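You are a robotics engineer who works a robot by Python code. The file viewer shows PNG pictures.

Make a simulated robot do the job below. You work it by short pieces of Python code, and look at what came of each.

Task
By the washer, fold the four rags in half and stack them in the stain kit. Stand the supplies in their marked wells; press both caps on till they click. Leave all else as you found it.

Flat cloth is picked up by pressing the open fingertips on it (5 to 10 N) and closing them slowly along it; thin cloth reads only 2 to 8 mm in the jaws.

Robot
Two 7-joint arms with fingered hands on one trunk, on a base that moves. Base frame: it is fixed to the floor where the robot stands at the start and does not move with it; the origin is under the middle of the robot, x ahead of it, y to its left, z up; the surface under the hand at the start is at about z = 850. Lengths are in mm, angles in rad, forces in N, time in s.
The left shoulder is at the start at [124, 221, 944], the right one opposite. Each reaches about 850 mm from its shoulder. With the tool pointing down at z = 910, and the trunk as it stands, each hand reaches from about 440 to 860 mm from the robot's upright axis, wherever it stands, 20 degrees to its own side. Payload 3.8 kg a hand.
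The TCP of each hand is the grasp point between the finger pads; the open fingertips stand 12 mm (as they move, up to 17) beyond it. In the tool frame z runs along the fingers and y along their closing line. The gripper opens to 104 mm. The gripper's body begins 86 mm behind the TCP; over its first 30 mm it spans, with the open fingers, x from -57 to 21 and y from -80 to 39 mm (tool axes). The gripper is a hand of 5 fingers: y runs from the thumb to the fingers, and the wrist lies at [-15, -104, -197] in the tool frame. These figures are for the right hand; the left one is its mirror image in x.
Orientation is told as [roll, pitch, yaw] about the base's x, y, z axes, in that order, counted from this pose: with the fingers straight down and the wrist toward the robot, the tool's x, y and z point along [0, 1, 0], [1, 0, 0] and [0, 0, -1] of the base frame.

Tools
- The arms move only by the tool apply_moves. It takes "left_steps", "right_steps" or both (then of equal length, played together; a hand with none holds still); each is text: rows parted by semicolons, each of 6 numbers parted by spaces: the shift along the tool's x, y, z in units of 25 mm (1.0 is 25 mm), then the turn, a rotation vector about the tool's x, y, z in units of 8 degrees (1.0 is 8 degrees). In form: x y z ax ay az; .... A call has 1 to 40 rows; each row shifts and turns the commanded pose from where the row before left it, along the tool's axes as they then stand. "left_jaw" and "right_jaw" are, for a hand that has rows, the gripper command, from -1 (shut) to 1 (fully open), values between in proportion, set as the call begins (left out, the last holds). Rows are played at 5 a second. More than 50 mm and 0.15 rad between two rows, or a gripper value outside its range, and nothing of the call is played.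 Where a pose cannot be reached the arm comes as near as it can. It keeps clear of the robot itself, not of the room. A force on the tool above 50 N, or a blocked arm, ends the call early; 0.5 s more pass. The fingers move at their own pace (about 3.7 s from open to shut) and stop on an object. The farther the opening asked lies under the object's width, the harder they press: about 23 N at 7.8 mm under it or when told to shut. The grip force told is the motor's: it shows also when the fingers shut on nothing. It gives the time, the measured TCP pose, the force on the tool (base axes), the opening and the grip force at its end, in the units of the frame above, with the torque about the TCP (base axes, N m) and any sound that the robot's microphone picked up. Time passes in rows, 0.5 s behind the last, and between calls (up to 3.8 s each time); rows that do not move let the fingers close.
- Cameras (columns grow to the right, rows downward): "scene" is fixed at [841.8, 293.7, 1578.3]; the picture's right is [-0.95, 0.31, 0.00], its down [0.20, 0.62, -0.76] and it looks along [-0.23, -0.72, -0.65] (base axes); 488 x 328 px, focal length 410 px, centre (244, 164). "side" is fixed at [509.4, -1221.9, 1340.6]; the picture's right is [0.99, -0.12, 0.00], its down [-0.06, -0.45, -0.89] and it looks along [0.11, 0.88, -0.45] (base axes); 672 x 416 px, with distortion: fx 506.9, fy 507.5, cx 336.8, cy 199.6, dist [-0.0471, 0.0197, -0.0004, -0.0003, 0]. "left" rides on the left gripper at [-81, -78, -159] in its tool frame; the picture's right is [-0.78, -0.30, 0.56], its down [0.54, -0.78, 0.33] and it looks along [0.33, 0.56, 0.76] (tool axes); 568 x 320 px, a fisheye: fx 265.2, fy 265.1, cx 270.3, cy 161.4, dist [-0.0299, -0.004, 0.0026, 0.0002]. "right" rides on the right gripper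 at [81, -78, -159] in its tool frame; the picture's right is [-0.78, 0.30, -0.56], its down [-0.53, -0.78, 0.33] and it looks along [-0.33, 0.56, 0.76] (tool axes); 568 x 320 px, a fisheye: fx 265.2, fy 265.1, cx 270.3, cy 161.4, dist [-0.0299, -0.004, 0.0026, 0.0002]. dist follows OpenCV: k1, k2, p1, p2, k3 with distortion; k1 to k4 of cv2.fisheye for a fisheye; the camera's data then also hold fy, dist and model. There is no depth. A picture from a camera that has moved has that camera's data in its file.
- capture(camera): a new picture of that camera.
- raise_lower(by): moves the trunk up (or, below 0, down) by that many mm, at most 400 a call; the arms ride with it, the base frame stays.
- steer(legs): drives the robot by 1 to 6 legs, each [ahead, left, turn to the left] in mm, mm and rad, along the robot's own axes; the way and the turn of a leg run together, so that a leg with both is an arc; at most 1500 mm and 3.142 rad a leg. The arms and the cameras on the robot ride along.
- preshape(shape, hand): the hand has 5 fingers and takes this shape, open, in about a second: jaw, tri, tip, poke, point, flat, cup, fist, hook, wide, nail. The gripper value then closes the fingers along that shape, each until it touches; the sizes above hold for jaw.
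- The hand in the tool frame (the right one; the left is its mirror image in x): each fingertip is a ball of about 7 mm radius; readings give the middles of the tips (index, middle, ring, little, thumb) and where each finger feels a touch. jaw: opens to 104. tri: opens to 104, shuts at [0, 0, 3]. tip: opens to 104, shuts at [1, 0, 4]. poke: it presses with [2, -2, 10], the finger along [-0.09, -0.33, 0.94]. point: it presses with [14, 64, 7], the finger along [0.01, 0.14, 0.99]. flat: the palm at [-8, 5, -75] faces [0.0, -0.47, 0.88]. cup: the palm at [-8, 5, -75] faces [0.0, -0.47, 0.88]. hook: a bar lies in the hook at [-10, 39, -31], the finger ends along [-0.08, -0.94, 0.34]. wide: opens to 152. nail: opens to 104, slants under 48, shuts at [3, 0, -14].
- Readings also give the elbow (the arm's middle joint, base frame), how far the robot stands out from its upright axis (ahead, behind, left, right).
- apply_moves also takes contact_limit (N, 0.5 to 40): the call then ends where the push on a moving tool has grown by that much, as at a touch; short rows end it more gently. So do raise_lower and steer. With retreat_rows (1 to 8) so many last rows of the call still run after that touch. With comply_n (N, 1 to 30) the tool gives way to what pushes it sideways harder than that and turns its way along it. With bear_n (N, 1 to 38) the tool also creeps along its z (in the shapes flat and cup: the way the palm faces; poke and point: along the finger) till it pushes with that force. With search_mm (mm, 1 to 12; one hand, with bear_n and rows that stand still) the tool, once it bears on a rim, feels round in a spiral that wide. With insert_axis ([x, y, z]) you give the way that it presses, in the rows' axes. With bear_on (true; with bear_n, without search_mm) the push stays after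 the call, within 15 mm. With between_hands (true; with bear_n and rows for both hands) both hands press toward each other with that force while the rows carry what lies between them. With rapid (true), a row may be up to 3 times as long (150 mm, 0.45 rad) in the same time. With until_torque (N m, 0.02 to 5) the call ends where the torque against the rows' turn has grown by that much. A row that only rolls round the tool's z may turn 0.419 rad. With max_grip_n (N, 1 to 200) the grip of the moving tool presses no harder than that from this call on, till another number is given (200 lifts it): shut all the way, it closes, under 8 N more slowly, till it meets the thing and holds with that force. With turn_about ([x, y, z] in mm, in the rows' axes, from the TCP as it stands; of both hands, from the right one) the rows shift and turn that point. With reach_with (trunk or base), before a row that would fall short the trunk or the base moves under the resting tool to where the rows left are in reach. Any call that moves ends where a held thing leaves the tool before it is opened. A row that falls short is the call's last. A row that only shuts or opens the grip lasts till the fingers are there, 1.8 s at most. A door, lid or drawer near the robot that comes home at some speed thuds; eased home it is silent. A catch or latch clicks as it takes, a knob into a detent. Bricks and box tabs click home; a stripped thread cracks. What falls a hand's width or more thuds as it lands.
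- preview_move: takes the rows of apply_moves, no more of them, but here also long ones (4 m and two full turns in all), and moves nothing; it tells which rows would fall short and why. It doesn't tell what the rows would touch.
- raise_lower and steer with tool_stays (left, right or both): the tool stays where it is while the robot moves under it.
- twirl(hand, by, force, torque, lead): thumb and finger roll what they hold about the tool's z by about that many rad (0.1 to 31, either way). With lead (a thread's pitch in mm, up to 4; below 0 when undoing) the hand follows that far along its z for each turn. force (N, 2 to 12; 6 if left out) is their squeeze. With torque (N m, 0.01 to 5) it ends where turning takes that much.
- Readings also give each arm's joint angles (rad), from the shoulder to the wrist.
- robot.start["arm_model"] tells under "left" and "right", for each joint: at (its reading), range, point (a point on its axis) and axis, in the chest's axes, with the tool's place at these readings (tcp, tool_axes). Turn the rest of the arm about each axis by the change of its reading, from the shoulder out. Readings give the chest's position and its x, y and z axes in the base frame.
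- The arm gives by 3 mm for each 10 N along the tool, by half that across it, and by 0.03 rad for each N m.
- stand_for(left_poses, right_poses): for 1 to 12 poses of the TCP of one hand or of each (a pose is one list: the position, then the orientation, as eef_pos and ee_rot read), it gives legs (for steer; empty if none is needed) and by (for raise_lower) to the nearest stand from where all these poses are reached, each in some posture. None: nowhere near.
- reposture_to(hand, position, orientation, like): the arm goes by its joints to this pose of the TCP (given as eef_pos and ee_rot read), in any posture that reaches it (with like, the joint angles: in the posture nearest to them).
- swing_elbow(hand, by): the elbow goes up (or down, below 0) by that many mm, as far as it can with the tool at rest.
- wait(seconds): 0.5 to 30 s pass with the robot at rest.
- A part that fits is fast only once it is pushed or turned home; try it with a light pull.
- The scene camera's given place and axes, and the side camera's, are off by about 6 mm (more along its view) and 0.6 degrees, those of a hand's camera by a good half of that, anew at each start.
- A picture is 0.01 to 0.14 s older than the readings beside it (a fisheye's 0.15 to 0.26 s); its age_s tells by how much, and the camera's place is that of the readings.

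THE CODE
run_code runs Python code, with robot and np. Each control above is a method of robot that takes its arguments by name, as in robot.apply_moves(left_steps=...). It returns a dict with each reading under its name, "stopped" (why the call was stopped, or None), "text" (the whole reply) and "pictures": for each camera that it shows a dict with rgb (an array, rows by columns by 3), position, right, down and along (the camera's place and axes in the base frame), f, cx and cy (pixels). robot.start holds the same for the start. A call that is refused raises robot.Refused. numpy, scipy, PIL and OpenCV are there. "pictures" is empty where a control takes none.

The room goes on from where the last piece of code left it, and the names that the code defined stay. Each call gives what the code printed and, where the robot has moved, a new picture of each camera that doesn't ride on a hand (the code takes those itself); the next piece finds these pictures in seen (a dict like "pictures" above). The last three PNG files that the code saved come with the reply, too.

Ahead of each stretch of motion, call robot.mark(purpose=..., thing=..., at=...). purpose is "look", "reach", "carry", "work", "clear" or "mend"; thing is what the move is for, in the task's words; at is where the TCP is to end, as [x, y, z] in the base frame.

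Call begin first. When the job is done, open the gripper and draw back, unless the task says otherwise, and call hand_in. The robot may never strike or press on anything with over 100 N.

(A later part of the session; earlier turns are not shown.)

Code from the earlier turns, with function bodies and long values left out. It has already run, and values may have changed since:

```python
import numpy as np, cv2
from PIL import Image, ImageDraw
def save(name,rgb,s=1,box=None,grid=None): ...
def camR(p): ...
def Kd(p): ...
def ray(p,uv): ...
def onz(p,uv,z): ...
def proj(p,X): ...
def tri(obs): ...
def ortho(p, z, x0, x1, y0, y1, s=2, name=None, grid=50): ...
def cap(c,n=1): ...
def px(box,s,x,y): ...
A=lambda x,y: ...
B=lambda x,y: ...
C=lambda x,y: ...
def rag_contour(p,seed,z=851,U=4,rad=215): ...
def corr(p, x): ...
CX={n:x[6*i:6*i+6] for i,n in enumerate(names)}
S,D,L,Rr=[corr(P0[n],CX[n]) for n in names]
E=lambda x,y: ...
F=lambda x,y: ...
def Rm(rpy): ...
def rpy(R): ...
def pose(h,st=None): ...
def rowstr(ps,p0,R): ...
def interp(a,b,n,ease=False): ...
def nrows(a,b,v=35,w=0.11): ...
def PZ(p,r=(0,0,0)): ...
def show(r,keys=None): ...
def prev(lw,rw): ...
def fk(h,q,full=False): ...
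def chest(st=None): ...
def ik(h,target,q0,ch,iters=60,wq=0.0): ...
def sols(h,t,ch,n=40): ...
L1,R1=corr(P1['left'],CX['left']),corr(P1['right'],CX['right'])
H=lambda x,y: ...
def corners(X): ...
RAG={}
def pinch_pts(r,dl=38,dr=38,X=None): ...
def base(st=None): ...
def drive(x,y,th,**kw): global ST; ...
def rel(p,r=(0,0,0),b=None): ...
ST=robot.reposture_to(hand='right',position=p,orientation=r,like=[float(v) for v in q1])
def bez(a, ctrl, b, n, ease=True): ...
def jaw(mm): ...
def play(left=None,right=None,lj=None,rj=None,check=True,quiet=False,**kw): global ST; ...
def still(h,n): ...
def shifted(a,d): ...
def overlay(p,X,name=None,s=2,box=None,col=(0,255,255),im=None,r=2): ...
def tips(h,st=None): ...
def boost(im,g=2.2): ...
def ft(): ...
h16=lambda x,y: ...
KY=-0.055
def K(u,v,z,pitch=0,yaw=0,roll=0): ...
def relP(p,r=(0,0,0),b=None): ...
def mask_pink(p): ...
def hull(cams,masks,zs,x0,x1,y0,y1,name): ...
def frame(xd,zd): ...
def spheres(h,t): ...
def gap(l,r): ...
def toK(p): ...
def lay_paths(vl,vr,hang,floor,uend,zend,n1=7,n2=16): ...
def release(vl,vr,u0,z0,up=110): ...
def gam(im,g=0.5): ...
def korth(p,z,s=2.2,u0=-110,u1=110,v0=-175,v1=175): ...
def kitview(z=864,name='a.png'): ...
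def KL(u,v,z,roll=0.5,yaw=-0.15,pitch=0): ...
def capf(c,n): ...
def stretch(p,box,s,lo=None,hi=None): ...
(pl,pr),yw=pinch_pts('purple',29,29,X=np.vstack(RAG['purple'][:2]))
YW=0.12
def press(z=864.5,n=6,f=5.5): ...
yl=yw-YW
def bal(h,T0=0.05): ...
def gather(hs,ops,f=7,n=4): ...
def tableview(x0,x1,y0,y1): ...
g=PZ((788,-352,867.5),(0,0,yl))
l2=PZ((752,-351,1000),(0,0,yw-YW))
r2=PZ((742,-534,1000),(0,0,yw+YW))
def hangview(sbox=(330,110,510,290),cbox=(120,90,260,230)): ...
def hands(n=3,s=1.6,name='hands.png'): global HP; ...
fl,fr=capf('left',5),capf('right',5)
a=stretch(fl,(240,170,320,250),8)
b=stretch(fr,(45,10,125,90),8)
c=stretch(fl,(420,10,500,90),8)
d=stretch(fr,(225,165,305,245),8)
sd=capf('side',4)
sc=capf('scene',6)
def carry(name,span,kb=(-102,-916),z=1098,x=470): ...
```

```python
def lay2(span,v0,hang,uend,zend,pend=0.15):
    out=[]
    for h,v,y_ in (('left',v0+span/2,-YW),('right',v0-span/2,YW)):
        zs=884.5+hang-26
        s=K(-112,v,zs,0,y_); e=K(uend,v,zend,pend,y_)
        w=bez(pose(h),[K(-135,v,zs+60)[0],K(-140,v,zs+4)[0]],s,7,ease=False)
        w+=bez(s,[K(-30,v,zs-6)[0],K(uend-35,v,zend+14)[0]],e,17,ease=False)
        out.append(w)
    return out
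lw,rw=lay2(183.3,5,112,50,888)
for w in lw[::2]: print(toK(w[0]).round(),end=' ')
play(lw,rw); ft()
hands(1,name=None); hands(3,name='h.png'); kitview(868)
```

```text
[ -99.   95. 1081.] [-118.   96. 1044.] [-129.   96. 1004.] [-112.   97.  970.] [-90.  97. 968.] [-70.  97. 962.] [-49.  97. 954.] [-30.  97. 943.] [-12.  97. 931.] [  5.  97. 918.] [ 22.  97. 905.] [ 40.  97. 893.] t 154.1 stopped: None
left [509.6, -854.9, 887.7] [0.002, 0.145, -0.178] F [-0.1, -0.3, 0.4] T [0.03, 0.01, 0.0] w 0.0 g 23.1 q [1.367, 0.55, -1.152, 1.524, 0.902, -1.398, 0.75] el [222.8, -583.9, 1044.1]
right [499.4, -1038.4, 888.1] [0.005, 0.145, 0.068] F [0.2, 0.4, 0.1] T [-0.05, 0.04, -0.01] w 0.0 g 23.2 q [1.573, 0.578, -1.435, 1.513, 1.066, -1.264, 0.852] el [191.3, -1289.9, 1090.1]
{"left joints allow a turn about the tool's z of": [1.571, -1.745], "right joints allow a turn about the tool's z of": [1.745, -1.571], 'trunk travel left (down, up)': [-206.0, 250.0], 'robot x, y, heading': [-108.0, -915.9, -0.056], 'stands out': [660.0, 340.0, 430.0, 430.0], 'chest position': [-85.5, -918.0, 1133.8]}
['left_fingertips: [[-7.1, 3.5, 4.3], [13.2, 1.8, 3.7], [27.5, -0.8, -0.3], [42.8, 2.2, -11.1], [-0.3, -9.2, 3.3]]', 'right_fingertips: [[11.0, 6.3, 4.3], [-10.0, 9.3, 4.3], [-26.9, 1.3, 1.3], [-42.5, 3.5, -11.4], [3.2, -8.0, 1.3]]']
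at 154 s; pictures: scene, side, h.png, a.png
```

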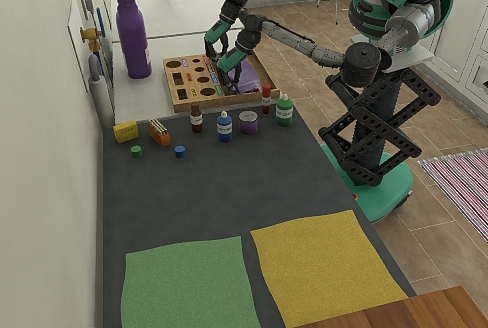

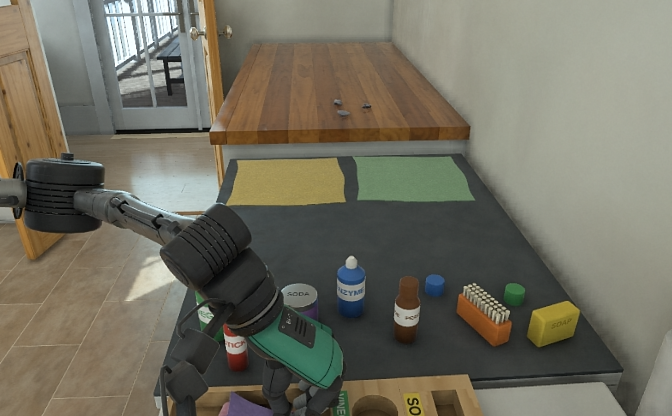

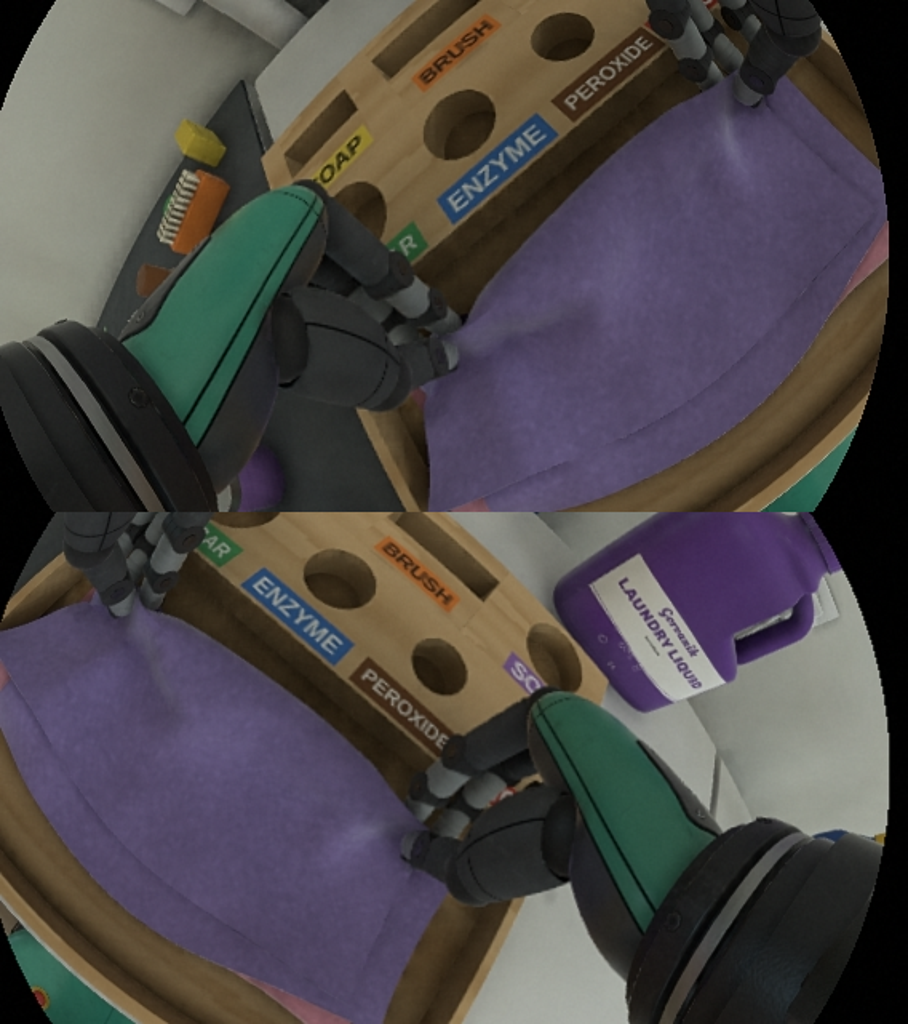

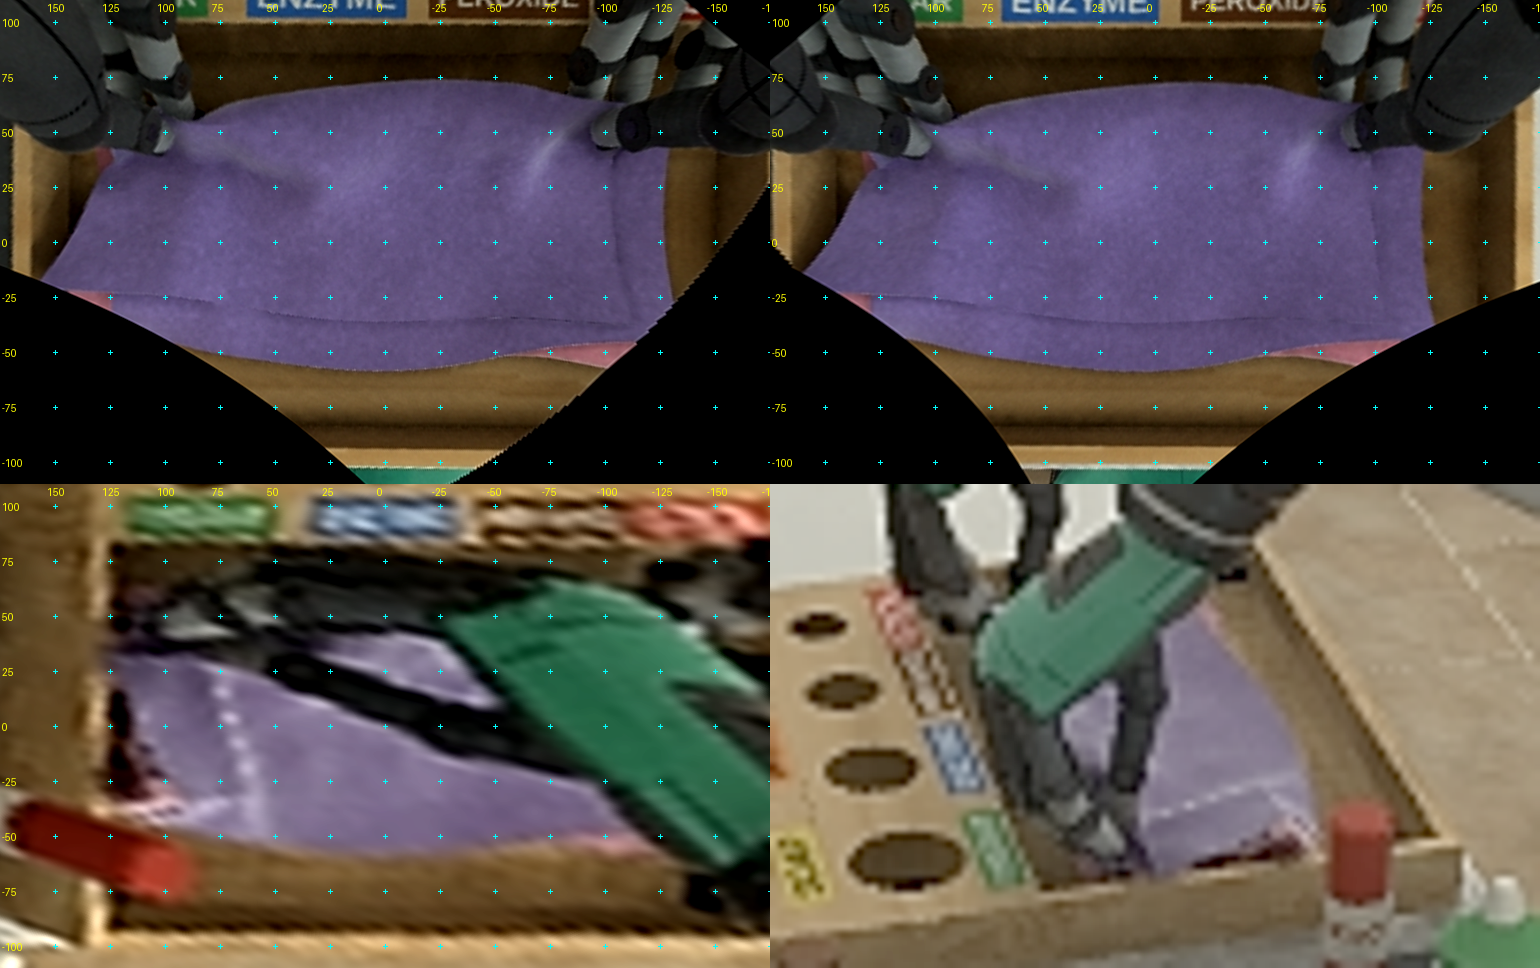

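```python
def release2(name,up=992):
    W=[]
    for h,y_,sg in (('left',-0.2,1),('right',0.2,-1)):
        a=pose(h); k=toK(a[0]); b=K(k[0]+4,k[1],k[2]+10,0.12,y_*0.6)
        c=K(-20,sg*105,up,-0.1,y_)
        W.append([a]*2+interp(a,b,3)+bez(b,[K(k[0]+6,k[1],k[2]+70)[0]],c,7))
    robot.mark(purpose='clear',thing=name,at=[float(v) for v in c[0]])
    play(W[0],W[1],jaw(22),jaw(22))
release2('purple rag')
hands(1,name=None); hands(3,name='h.png'); kitview(870)
```

```text
t 157.6 stopped: None
left [440.7, -841.7, 992.6] [-0.003, -0.099, -0.251] F [0.4, -0.1, 0.0] T [0.01, 0.04, 0.0] w 21.9 g 0.0 q [1.401, 0.815, -1.044, 2.046, 0.897, -1.454, 0.89] el [189.0, -517.1, 1069.1]
right [428.6, -1051.4, 992.8] [-0.003, -0.092, 0.144] F [0.3, 0.3, 0.0] T [-0.04, 0.03, 0.0] w 22.5 g 0.0 q [1.686, 0.878, -1.358, 2.04, 1.012, -1.316, 0.99] el [138.1, -1359.0, 1123.0]
{"left joints allow a turn about the tool's z of": [3.491, -2.618], "right joints allow a turn about the tool's z of": [2.618, -3.491], 'trunk travel left (down, up)': [-206.0, 250.0], 'robot x, y, heading': [-108.0, -916.0, -0.056], 'stands out': [600.0, 340.0, 490.0, 500.0], 'chest position': [-85.1, -918.0, 1132.9]}
at 158 s; pictures: scene, side, h.png, a.png
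```

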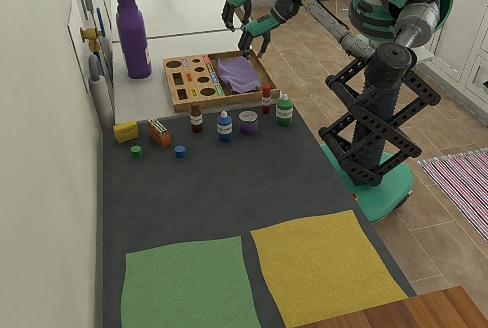

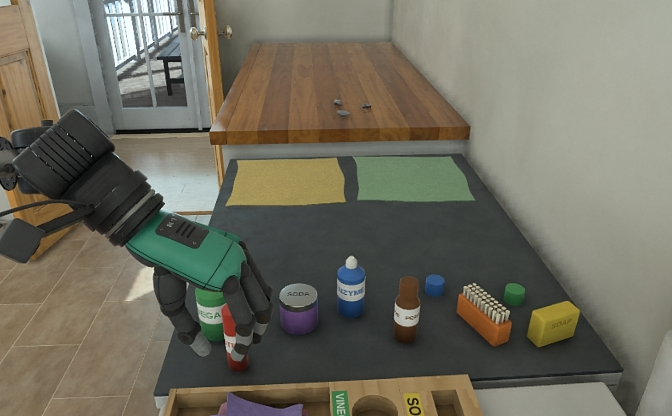

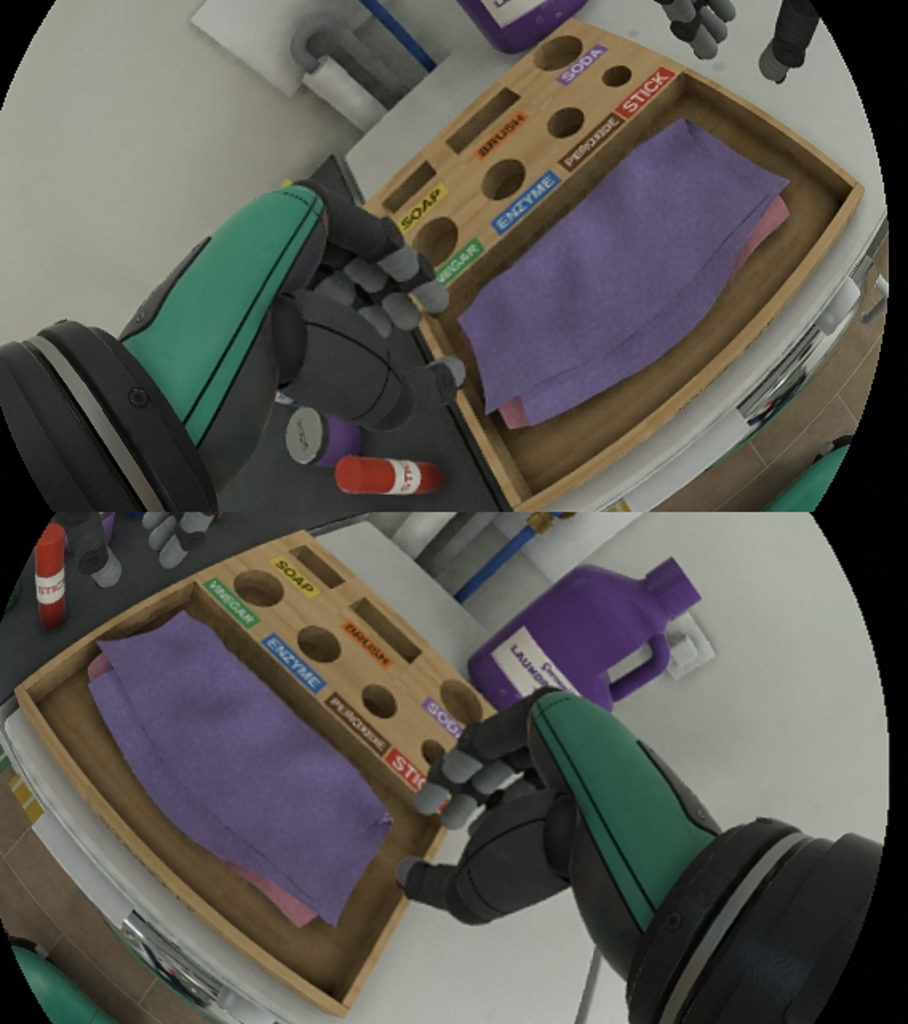

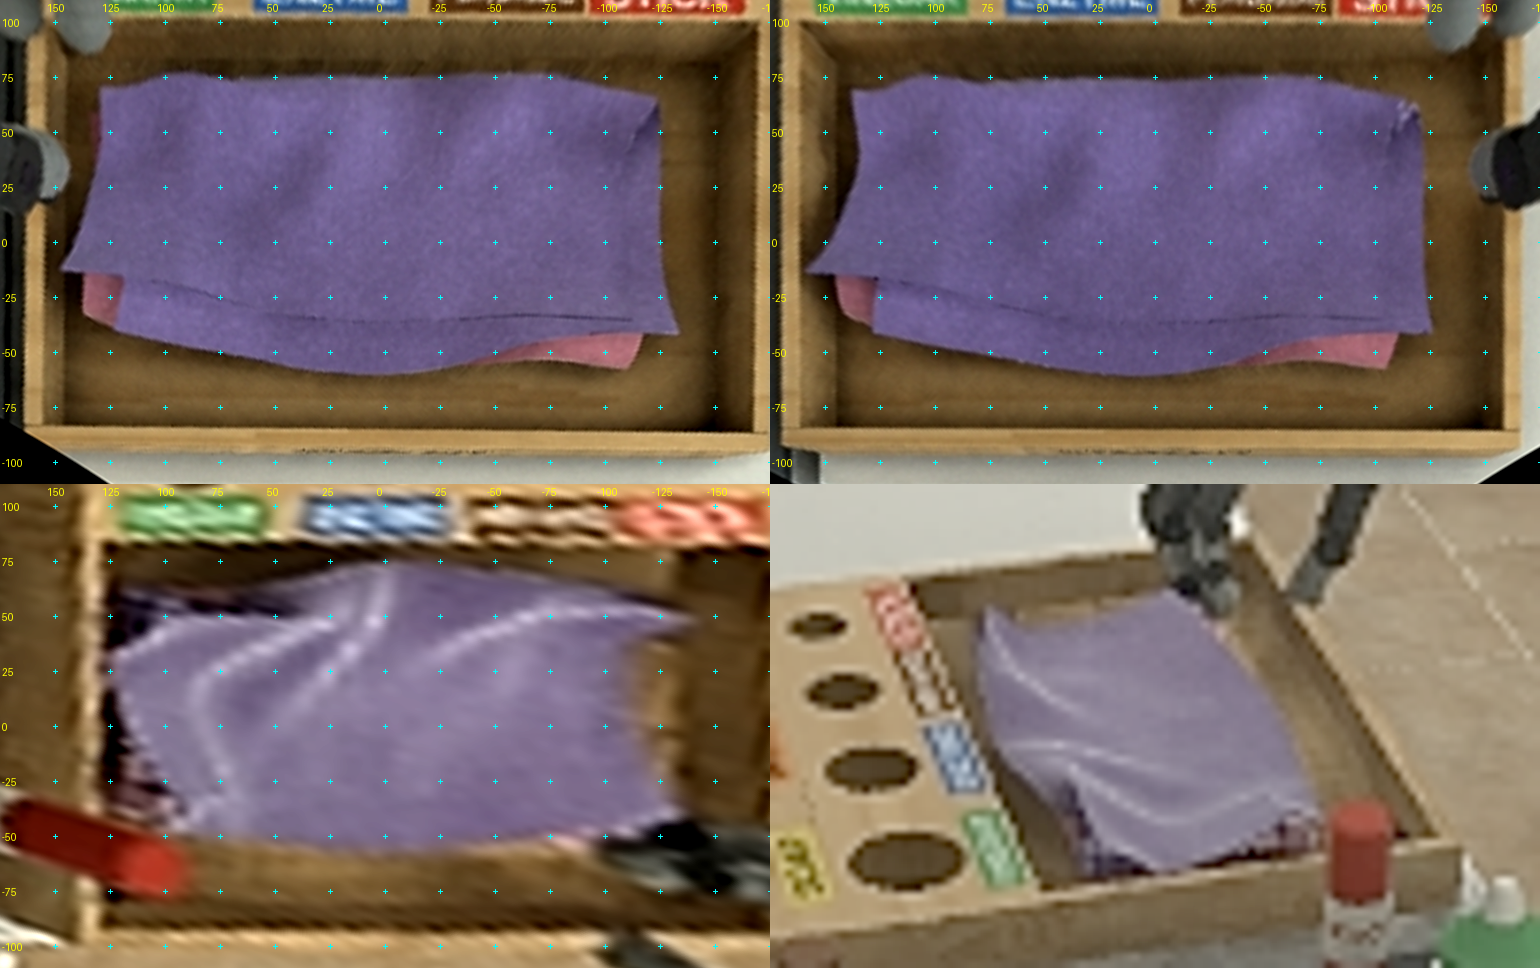

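```python
fl,fr,fd,fs=capf('left',8),capf('right',8),capf('side',8),capf('scene',20)
a=stretch(fd,(200,380,330,416),10); b=stretch(fs,(208,68,273,100),20,40,135)
Image.fromarray(np.vstack([a,b])).save('b.png')
for n,o in [('top corner',[(fl,h16(485,416)),(fr,h16(96,640)),(fd,(227,392.5))]),('crest end',[(fl,h16(458,319)),(fr,h16(183,612)),(fd,(303,403.5))]),('bottom corner',[(fl,h16(530,425)),(fr,h16(88,684))]),
  ('pink crest end',[(fl,h16(510,429)),(fr,h16(88,668))]),('right corner',[(fl,h16(790,180)),(fr,h16(334,925))]),('right crest',[(fl,h16(684,118)),(fr,h16(392,821))]),('rim corner',[(fl,h16(864,187)),(fr,h16(343,1017))]),('rim corner L',[(fl,h16(523,508)),(fr,h16(14,690))])]:
    X,e=tri(o); print(n,toK(X).round(),e)
```

```text
top corner [-24. 139. 898.] [array([-0.1,  0.6]), array([0.7, 0.5]), array([-0. , -0.6])]
crest end [ 58. 126. 885.] [array([-0.9,  1.4]), array([ 1.5, -0.6]), array([-1. ,  1.3])]
bottom corner [-45. 118. 887.] [array([0.6, 0.9]), array([ 0.7, -0.7])]
pink crest end [-37. 133. 882.] [array([0.2, 0.2]), array([ 0.2, -0.2])]
right corner [ -49. -116.  897.] [array([-0. , -0.1]), array([-0.1,  0.1])]
right crest [  53. -115.  884.] [array([0.9, 1. ]), array([ 0.8, -1. ])]
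rim corner [ -97. -152.  898.] [array([0.3, 0.4]), array([ 0.3, -0.4])]
rim corner L [-95. 142. 906.] [array([1.5, 2.5]), array([ 2. , -1.9])]
at 158 s; pictures: b.png
```

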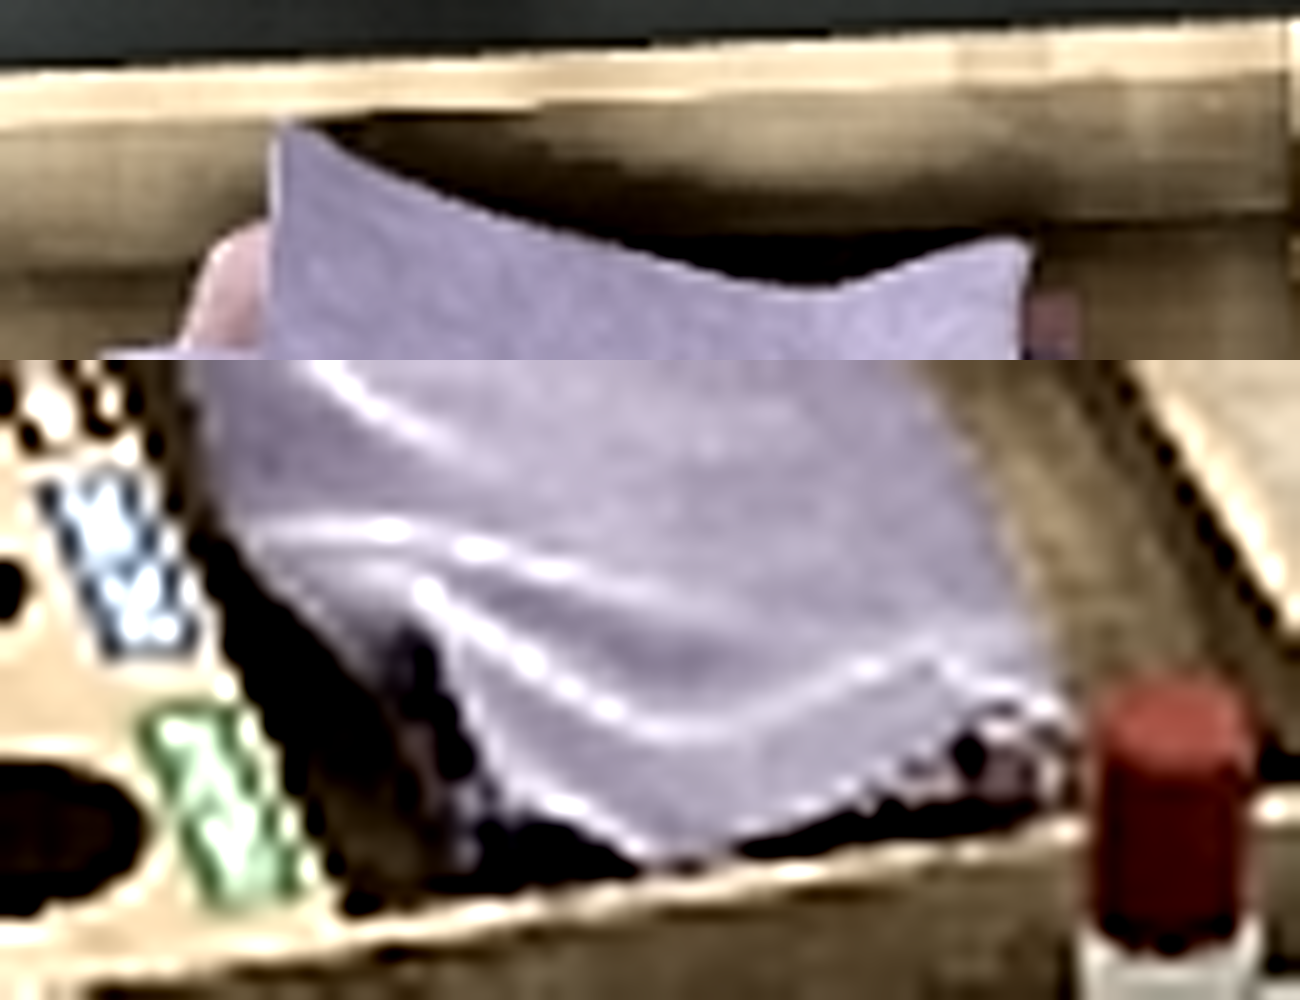

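```python
s0=K(63,101,903,0,-0.1); s1=K(60,100,885,0,-0.1); s2=K(34,88,888,0,-0.1); c=K(-20,105,992,-0.1,-0.2)
robot.mark(purpose='work',thing='purple rag',at=[float(v) for v in s2[0]])
play(bez(pose('left'),[K(63,101,960)[0]],s0,6)+interp(s0,s1,3)+interp(s1,s2,6),None,jaw(12))
robot.mark(purpose='clear',thing='purple rag',at=[float(v) for v in c[0]])
play(bez(pose('left'),[K(30,88,950)[0]],c,6),None,jaw(22))
hands(1,name=None); hands(3,name='h.png'); kitview(870)
```

```text
t 161.0 stopped: None
left [492.8, -862.1, 888.2] [0.004, 0.0, -0.157] F [0.3, 0.1, 0.3] T [0.0, 0.07, -0.01] w 13.2 g 0.1 q [1.332, 0.637, -1.189, 1.735, 0.759, -1.347, 0.92] el [210.0, -561.0, 1037.0]
{"left joints allow a turn about the tool's z of": [2.094, -2.094], 'trunk travel left (down, up)': [-206.0, 250.0], 'robot x, y, heading': [-108.0, -916.0, -0.056], 'stands out': [650.0, 340.0, 450.0, 500.0], 'chest position': [-85.0, -918.0, 1132.0]}
t 162.7 stopped: None
left [440.6, -841.9, 992.1] [-0.005, -0.094, -0.253] F [0.0, -0.3, 0.4] T [0.05, 0.01, 0.02] w 22.8 g 0.1 q [1.41, 0.819, -1.052, 2.044, 0.906, -1.45, 0.89] el [188.9, -516.0, 1070.1]
{"left joints allow a turn about the tool's z of": [3.491, -2.618], 'trunk travel left (down, up)': [-206.0, 250.0], 'robot x, y, heading': [-108.0, -915.9, -0.056], 'stands out': [600.0, 340.0, 490.0, 500.0], 'chest position': [-85.0, -918.0, 1132.7]}
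at 163 s; pictures: scene, side, h.png, a.png
```

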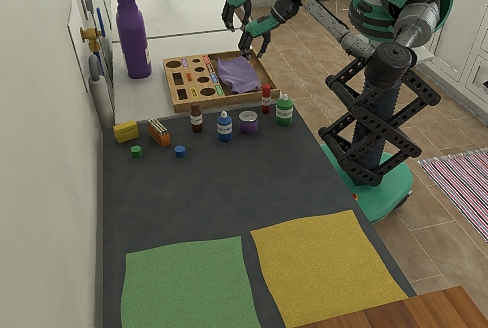

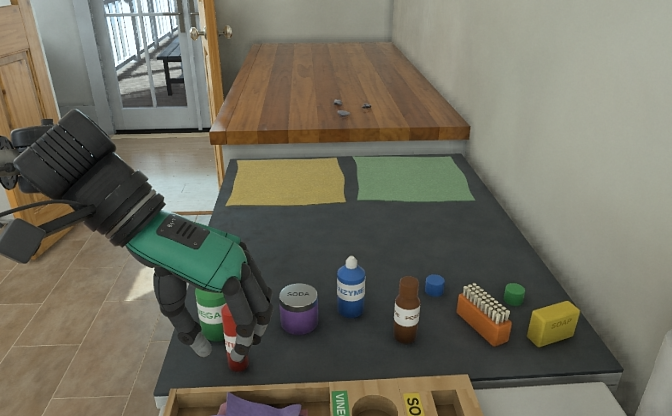

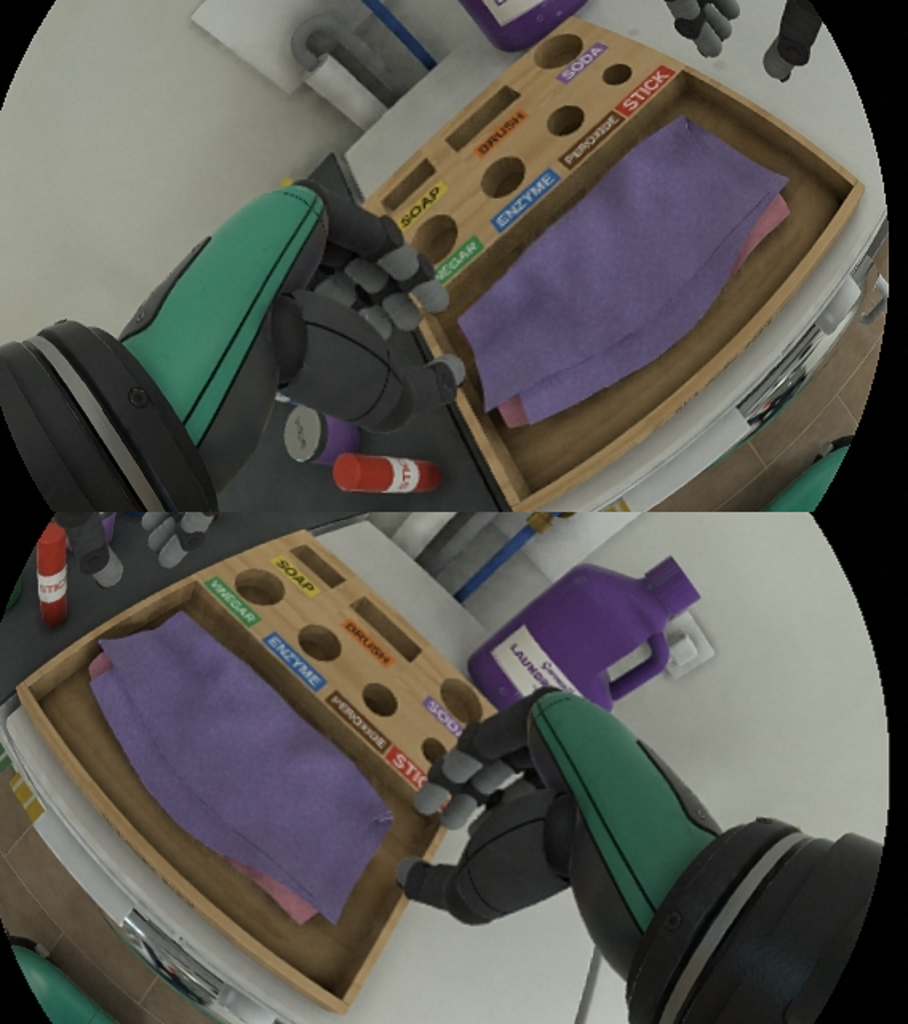

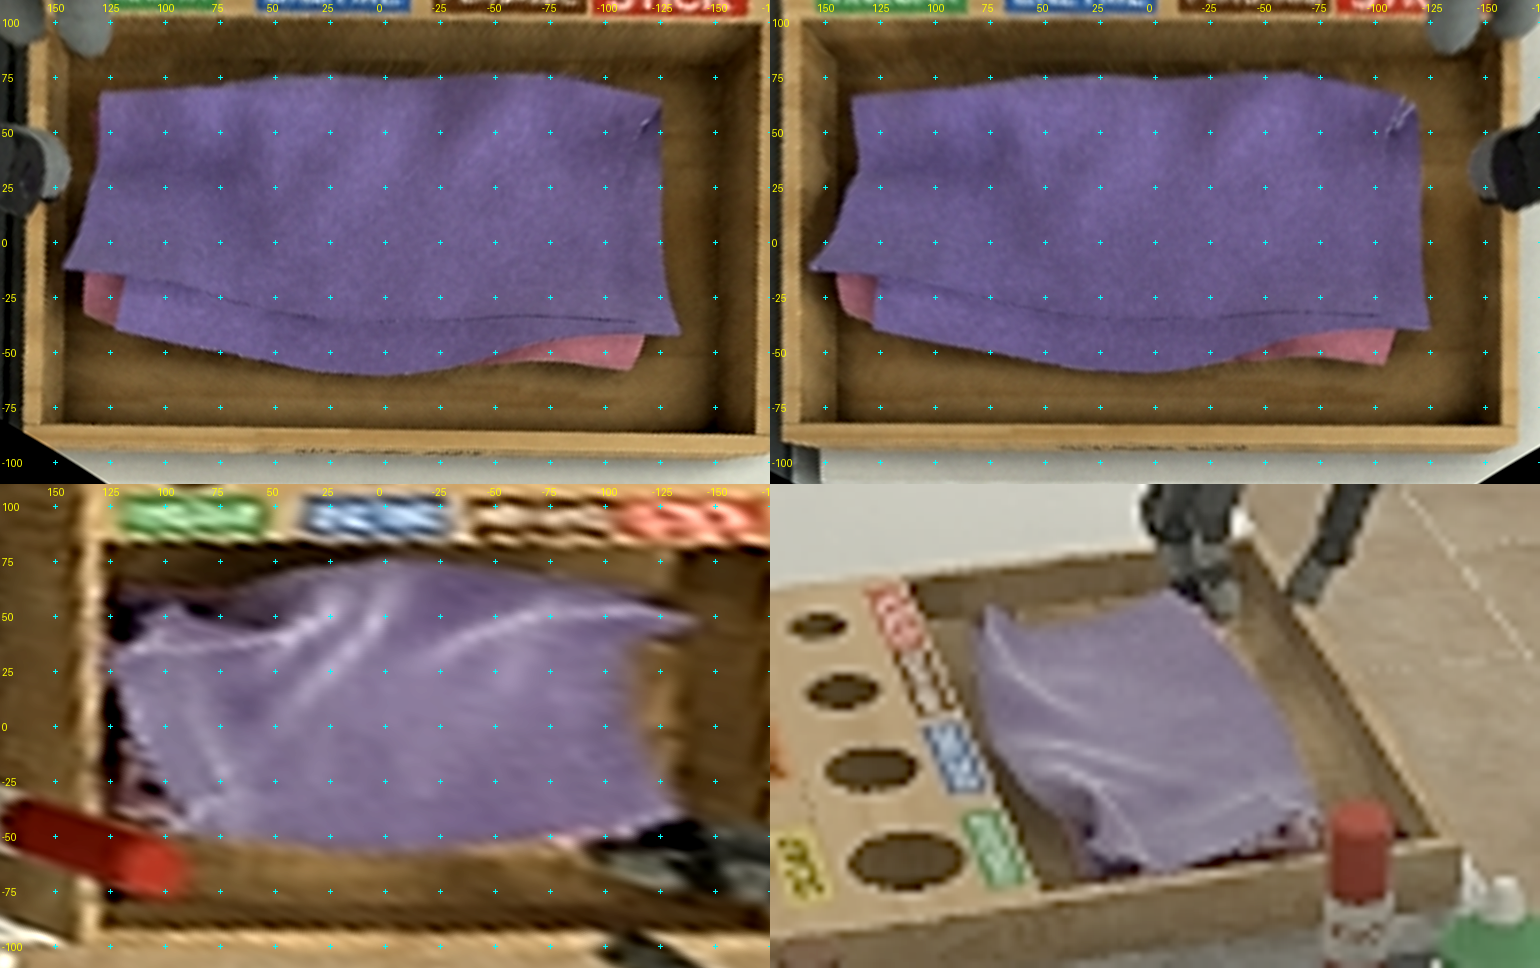

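```python
print('counter edge',onz(L1,[H(674,177),H(790,445),H(873,680)],920).round(),onz(S,[F(140,1308),F(590,1190),F(806,1141)],920).round())
(pl,pr),yw=pinch_pts('yellow',37,29,X=np.vstack(RAG['yellow'][:2]))
robot.mark(purpose='reach',thing='yellow rag',at=[float(pr[0]),float(pr[1]),862])
drive(-35,-128,-0.055); show(ST)
YW=0.13
gl,gr=PZ((*pl,872),(0,-0.006,yw-YW)),PZ((*pr,872),(0,-0.006,yw+YW))
print(gap(gl,gr))
lw=bez(pose('left'),[(pl[0],pl[1]-4,985),(*pl,950)],gl,8); rw=bez(pose('right'),[(pr[0],pr[1]-4,985),(*pr,950)],gr,8)
print([l[0].round() for l in lw])
hands(2,name='h.png')
```

```text
counter edge [[1006.  -29.  920.]
 [ 653.  -10.  920.]
 [ 462.    4.  920.]] [[660.  -5. 920.]
 [449.   7. 920.]
 [342.  17. 920.]]
yellow [530.85 -60.96] near/far -119.39776015335079 128.26971709248173
yellow [ 522.79 -241.53] near/far -122.52138643033211 126.36398054799706
t 167.5 stopped: None
left [515.0, -54.3, 991.9] [-0.005, -0.094, -0.253] F [0.3, 0.1, 0.1] T [0.0, 0.04, -0.01] w 22.8 g 0.1 q [1.41, 0.817, -1.052, 2.042, 0.906, -1.452, 0.89] el [263.9, 270.8, 1070.0]
right [503.3, -263.2, 992.1] [-0.003, -0.092, 0.144] F [0.4, 0.2, 0.3] T [-0.02, 0.06, 0.01] w 22.5 g 0.1 q [1.686, 0.876, -1.358, 2.039, 1.012, -1.316, 0.988] el [213.0, -571.0, 1122.1]
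{'trunk travel left (down, up)': [-206.0, 250.0], 'robot x, y, heading': [-30.6, -132.2, -0.053], 'stands out': [600.0, 340.0, 490.0, 500.0], 'chest position': [-10.8, -129.8, 1132.8]}
(-7, (np.int64(0), np.int64(0)))
[array([523., -59., 986.]), array([528., -61., 973.]), array([531., -62., 955.]), array([532., -62., 935.]), array([533., -61., 916.]), array([533., -61., 898.]), array([533., -61., 883.]), array([533., -61., 872.])]
at 168 s; pictures: scene, side, h.png
```

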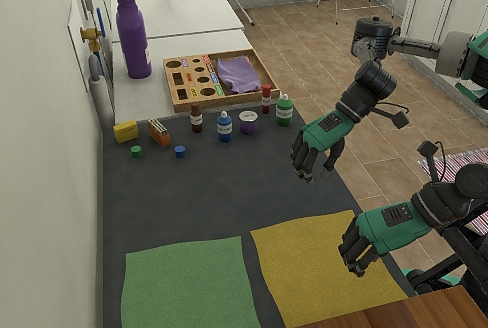

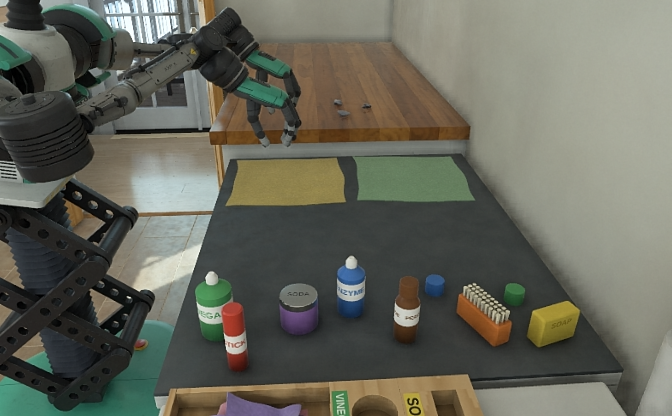

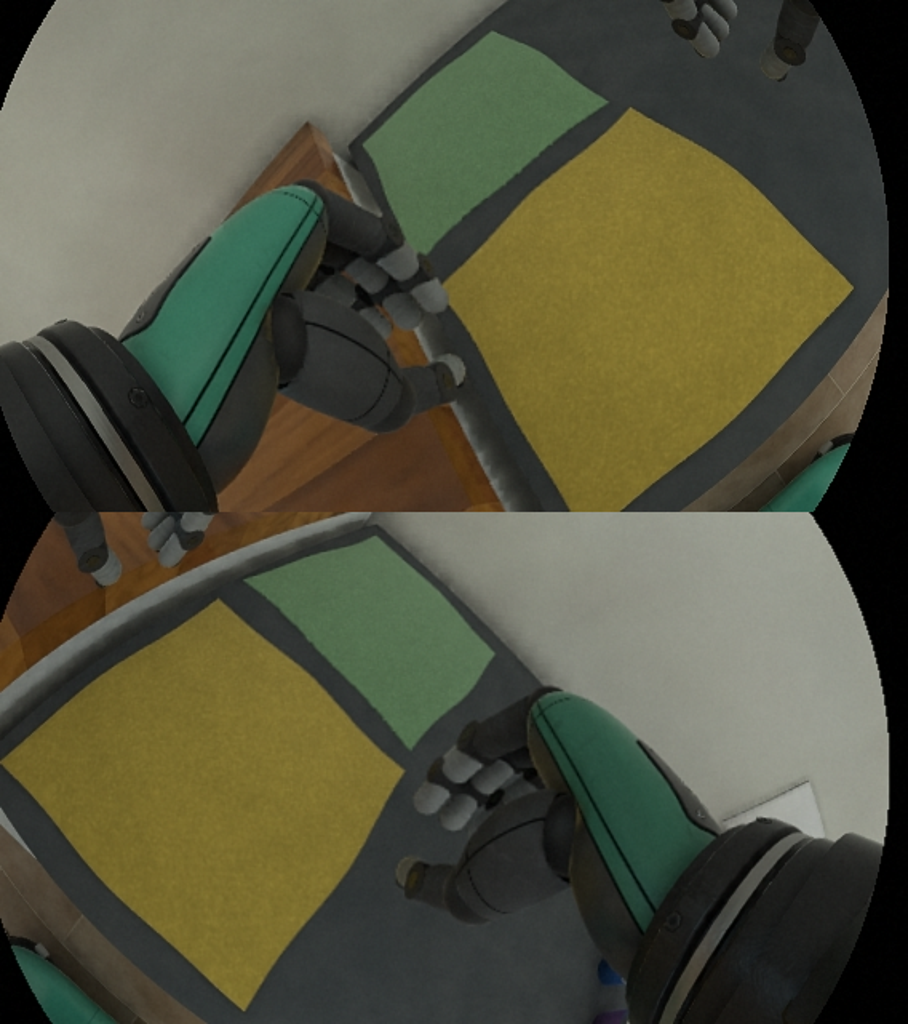

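```python
YW=0.17; pl=pl+np.array([0,-4.])
gl,gr=PZ((*pl,868),(0,-0.006,yw-YW)),PZ((*pr,868),(0,-0.006,yw+YW))
ml,mr=shifted(gl,(0,0,50)),shifted(gr,(0,0,50))
play(bez(pose('left'),[(pl[0],pl[1]-2,975)],ml,6),bez(pose('right'),[(*pr,975)],mr,6),jaw(74),jaw(74))
play(interp(ml,gl,5),interp(mr,gr,5),contact_limit=6)
robot.mark(purpose='work',thing='yellow rag',at=[float(pr[0]),float(pr[1]),862])
if not ST['stopped']:
    play(still('left',7),still('right',7),bear_n=6.5,check=False); ft(); print(bal('left'),bal('right',0.02))
hands(2,name=None)
X=np.vstack(RAG['yellow'][1:2])[::20]; X=np.c_[X,np.full(len(X),851)]
Image.fromarray(np.vstack([np.array(overlay(corr(HP[h],CX[h]),X,s=1.6)) for h in ('left','right')])).save('h.png')
```

```text
t 169.5 stopped: None
left [533.1, -65.7, 917.9] [0.002, -0.009, -0.215] F [0.2, -0.2, 0.4] T [0.03, 0.05, 0.01] w 71.4 g 0.0 q [1.323, 0.731, -1.133, 1.906, 0.813, -1.401, 0.902] el [270.8, 249.8, 1043.9]
right [523.9, -242.2, 918.3] [0.0, -0.012, 0.126] F [0.3, 0.0, 0.4] T [-0.01, 0.06, 0.01] w 75.0 g 0.0 q [1.576, 0.749, -1.424, 1.888, 0.927, -1.265, 1.011] el [237.1, -544.0, 1094.1]
{"left joints allow a turn about the tool's z of": [2.793, -2.618], "right joints allow a turn about the tool's z of": [2.618, -2.618], 'trunk travel left (down, up)': [-206.0, 250.0], 'robot x, y, heading': [-30.7, -132.4, -0.053], 'stands out': [630.0, 340.0, 470.0, 470.0], 'chest position': [-10.8, -130.9, 1132.8]}
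t 172.0 stopped: None
left [532.5, -64.2, 868.1] [0.002, 0.0, -0.214] F [0.2, -0.2, 0.3] T [0.04, 0.05, 0.01] w 71.4 g 0.1 q [1.257, 0.74, -1.189, 1.885, 0.742, -1.312, 0.927] el [263.1, 252.2, 1027.1]
right [522.5, -241.5, 867.8] [-0.004, 0.0, 0.126] F [0.1, 0.0, 0.4] T [-0.01, 0.05, 0.01] w 75.0 g 0.0 q [1.517, 0.74, -1.491, 1.866, 0.845, -1.194, 1.051] el [236.1, -541.0, 1077.0]
{"left joints allow a turn about the tool's z of": [2.793, -2.443], "right joints allow a turn about the tool's z of": [2.618, -2.618], 'trunk travel left (down, up)': [-206.0, 250.0], 'robot x, y, heading': [-30.7, -132.4, -0.053], 'stands out': [630.0, 340.0, 470.0, 460.0], 'chest position': [-10.6, -130.6, 1132.1]}
t 173.9 stopped: None
left [533.0, -64.3, 862.5] [0.002, -0.005, -0.213] F [1.2, 0.1, 7.2] T [0.05, 0.09, 0.01] w 76.2 g 2.3 q [1.244, 0.738, -1.194, 1.878, 0.726, -1.299, 0.929] el [263.2, 251.1, 1025.1]
right [523.2, -241.3, 861.5] [-0.005, -0.011, 0.126] F [0.5, -0.5, 6.1] T [-0.04, -0.08, 0.03] w 71.7 g 0.0 q [1.501, 0.737, -1.496, 1.861, 0.819, -1.18, 1.058] el [236.0, -540.9, 1072.9]
{'left_mean force': [0.79, 0.1, 4.34], 'right_mean force': [0.21, -0.18, 4.15], "left joints allow a turn about the tool's z of": [2.793, -2.443], "right joints allow a turn about the tool's z of": [2.618, -2.618], 'trunk travel left (down, up)': [-206.0, 250.0], 'robot x, y, heading': [-30.7, -132.4, -0.053], 'stands out': [630.0, 340.0, 470.0, 460.0], 'chest position': [-12.0, -130.7, 1132.2]}
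['left_fingertips: [[-6.4, 43.7, 4.0], [10.9, 43.6, 4.1], [25.8, 44.3, 0.6], [42.7, 46.2, -14.0], [0.6, -44.8, 3.9]]', 'right_fingertips: [[5.8, 43.2, 3.8], [-10.9, 43.8, 4.6], [-27.9, 45.0, 0.9], [-42.1, 43.9, -12.7], [0.4, -44.6, 2.8]]']
(np.float64(7.2), np.float64(-8.558369648702444)) (np.float64(6.1), np.float64(14.58817929292082))
at 174 s; pictures: scene, side, h.png
```

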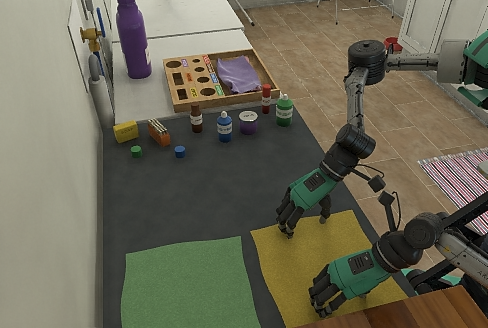

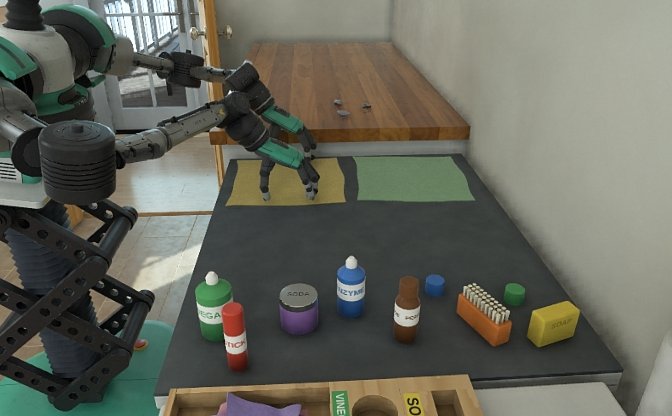

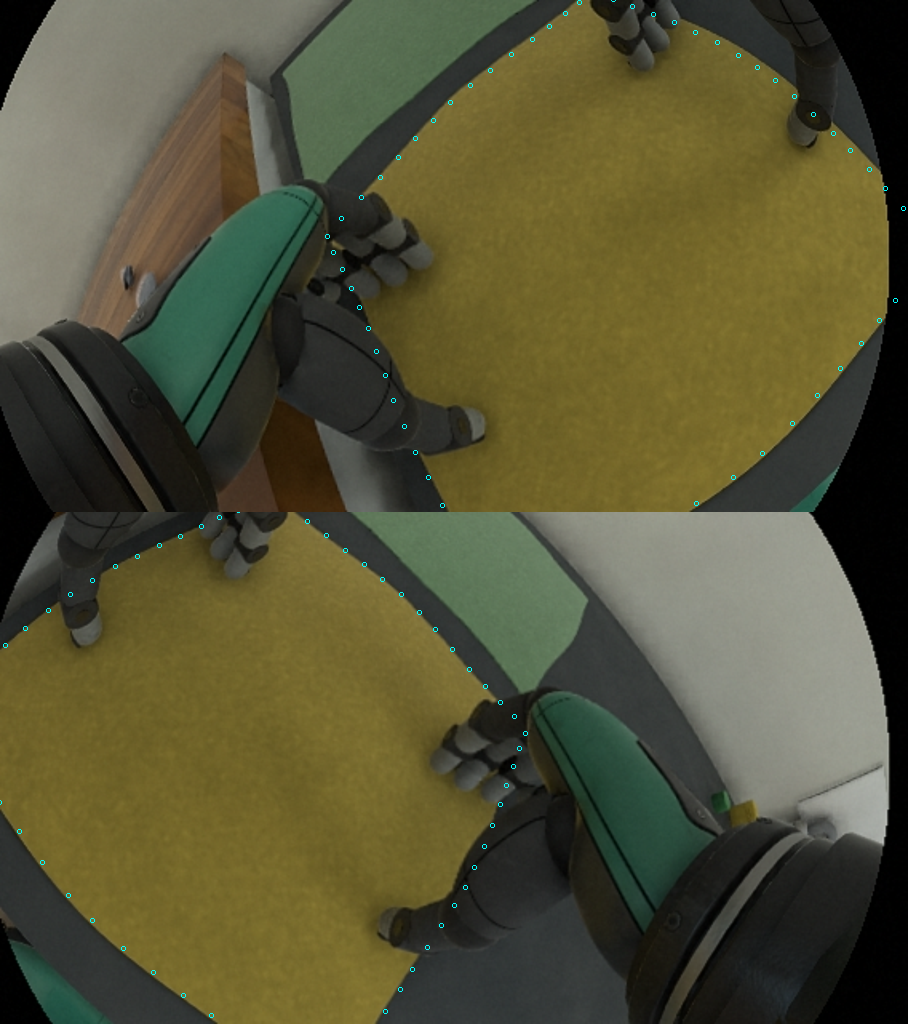

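```python
gather(['left','right'],[60,46,30],f=6)
hands(2,name='h.png'); tableview(370,680,-310,20)
```

```text
60 None
   left z 862.1 p -0.009 F [1.7, -0.7, 6.1] bal 6.1 19 w 27.6 g 1.9 idx [17.5, 4.3] mid [20.1, 2.7] th [-17.3, 2.3]
   right z 860.6 p -0.004 F [1.9, 1.2, 4.5] bal 4.5 37 w 41.7 g 7.4 idx [21.3, 2.3] mid [33.7, 3.4] th [-14.0, -0.4]
46 None
   left z 862.4 p -0.012 F [1.4, -1.1, 7.3] bal 7.3 -34 w 49.8 g 9.9 idx [31.5, 4.5] mid [32.6, 2.5] th [-32.6, 3.5]
   right z 862.2 p -0.009 F [4.1, 0.7, 6.3] bal 6.3 -25 w 45.9 g 0.2 idx [29.1, 4.1] mid [31.9, 3.8] th [-30.3, 2.9]
30 None
   left z 860.9 p -0.011 F [0.0, 1.2, 7.9] bal 7.9 -1 w 20.7 g 1.4 idx [13.3, 2.0] mid [16.6, 2.4] th [-10.7, 1.2]
   right z 860.8 p -0.003 F [0.5, 0.5, 1.9] bal 1.9 32 w 27.3 g 9.4 idx [13.7, 3.3] mid [18.1, 3.3] th [-16.0, 1.3]
at 179 s; pictures: scene, side, h.png, b.png
```

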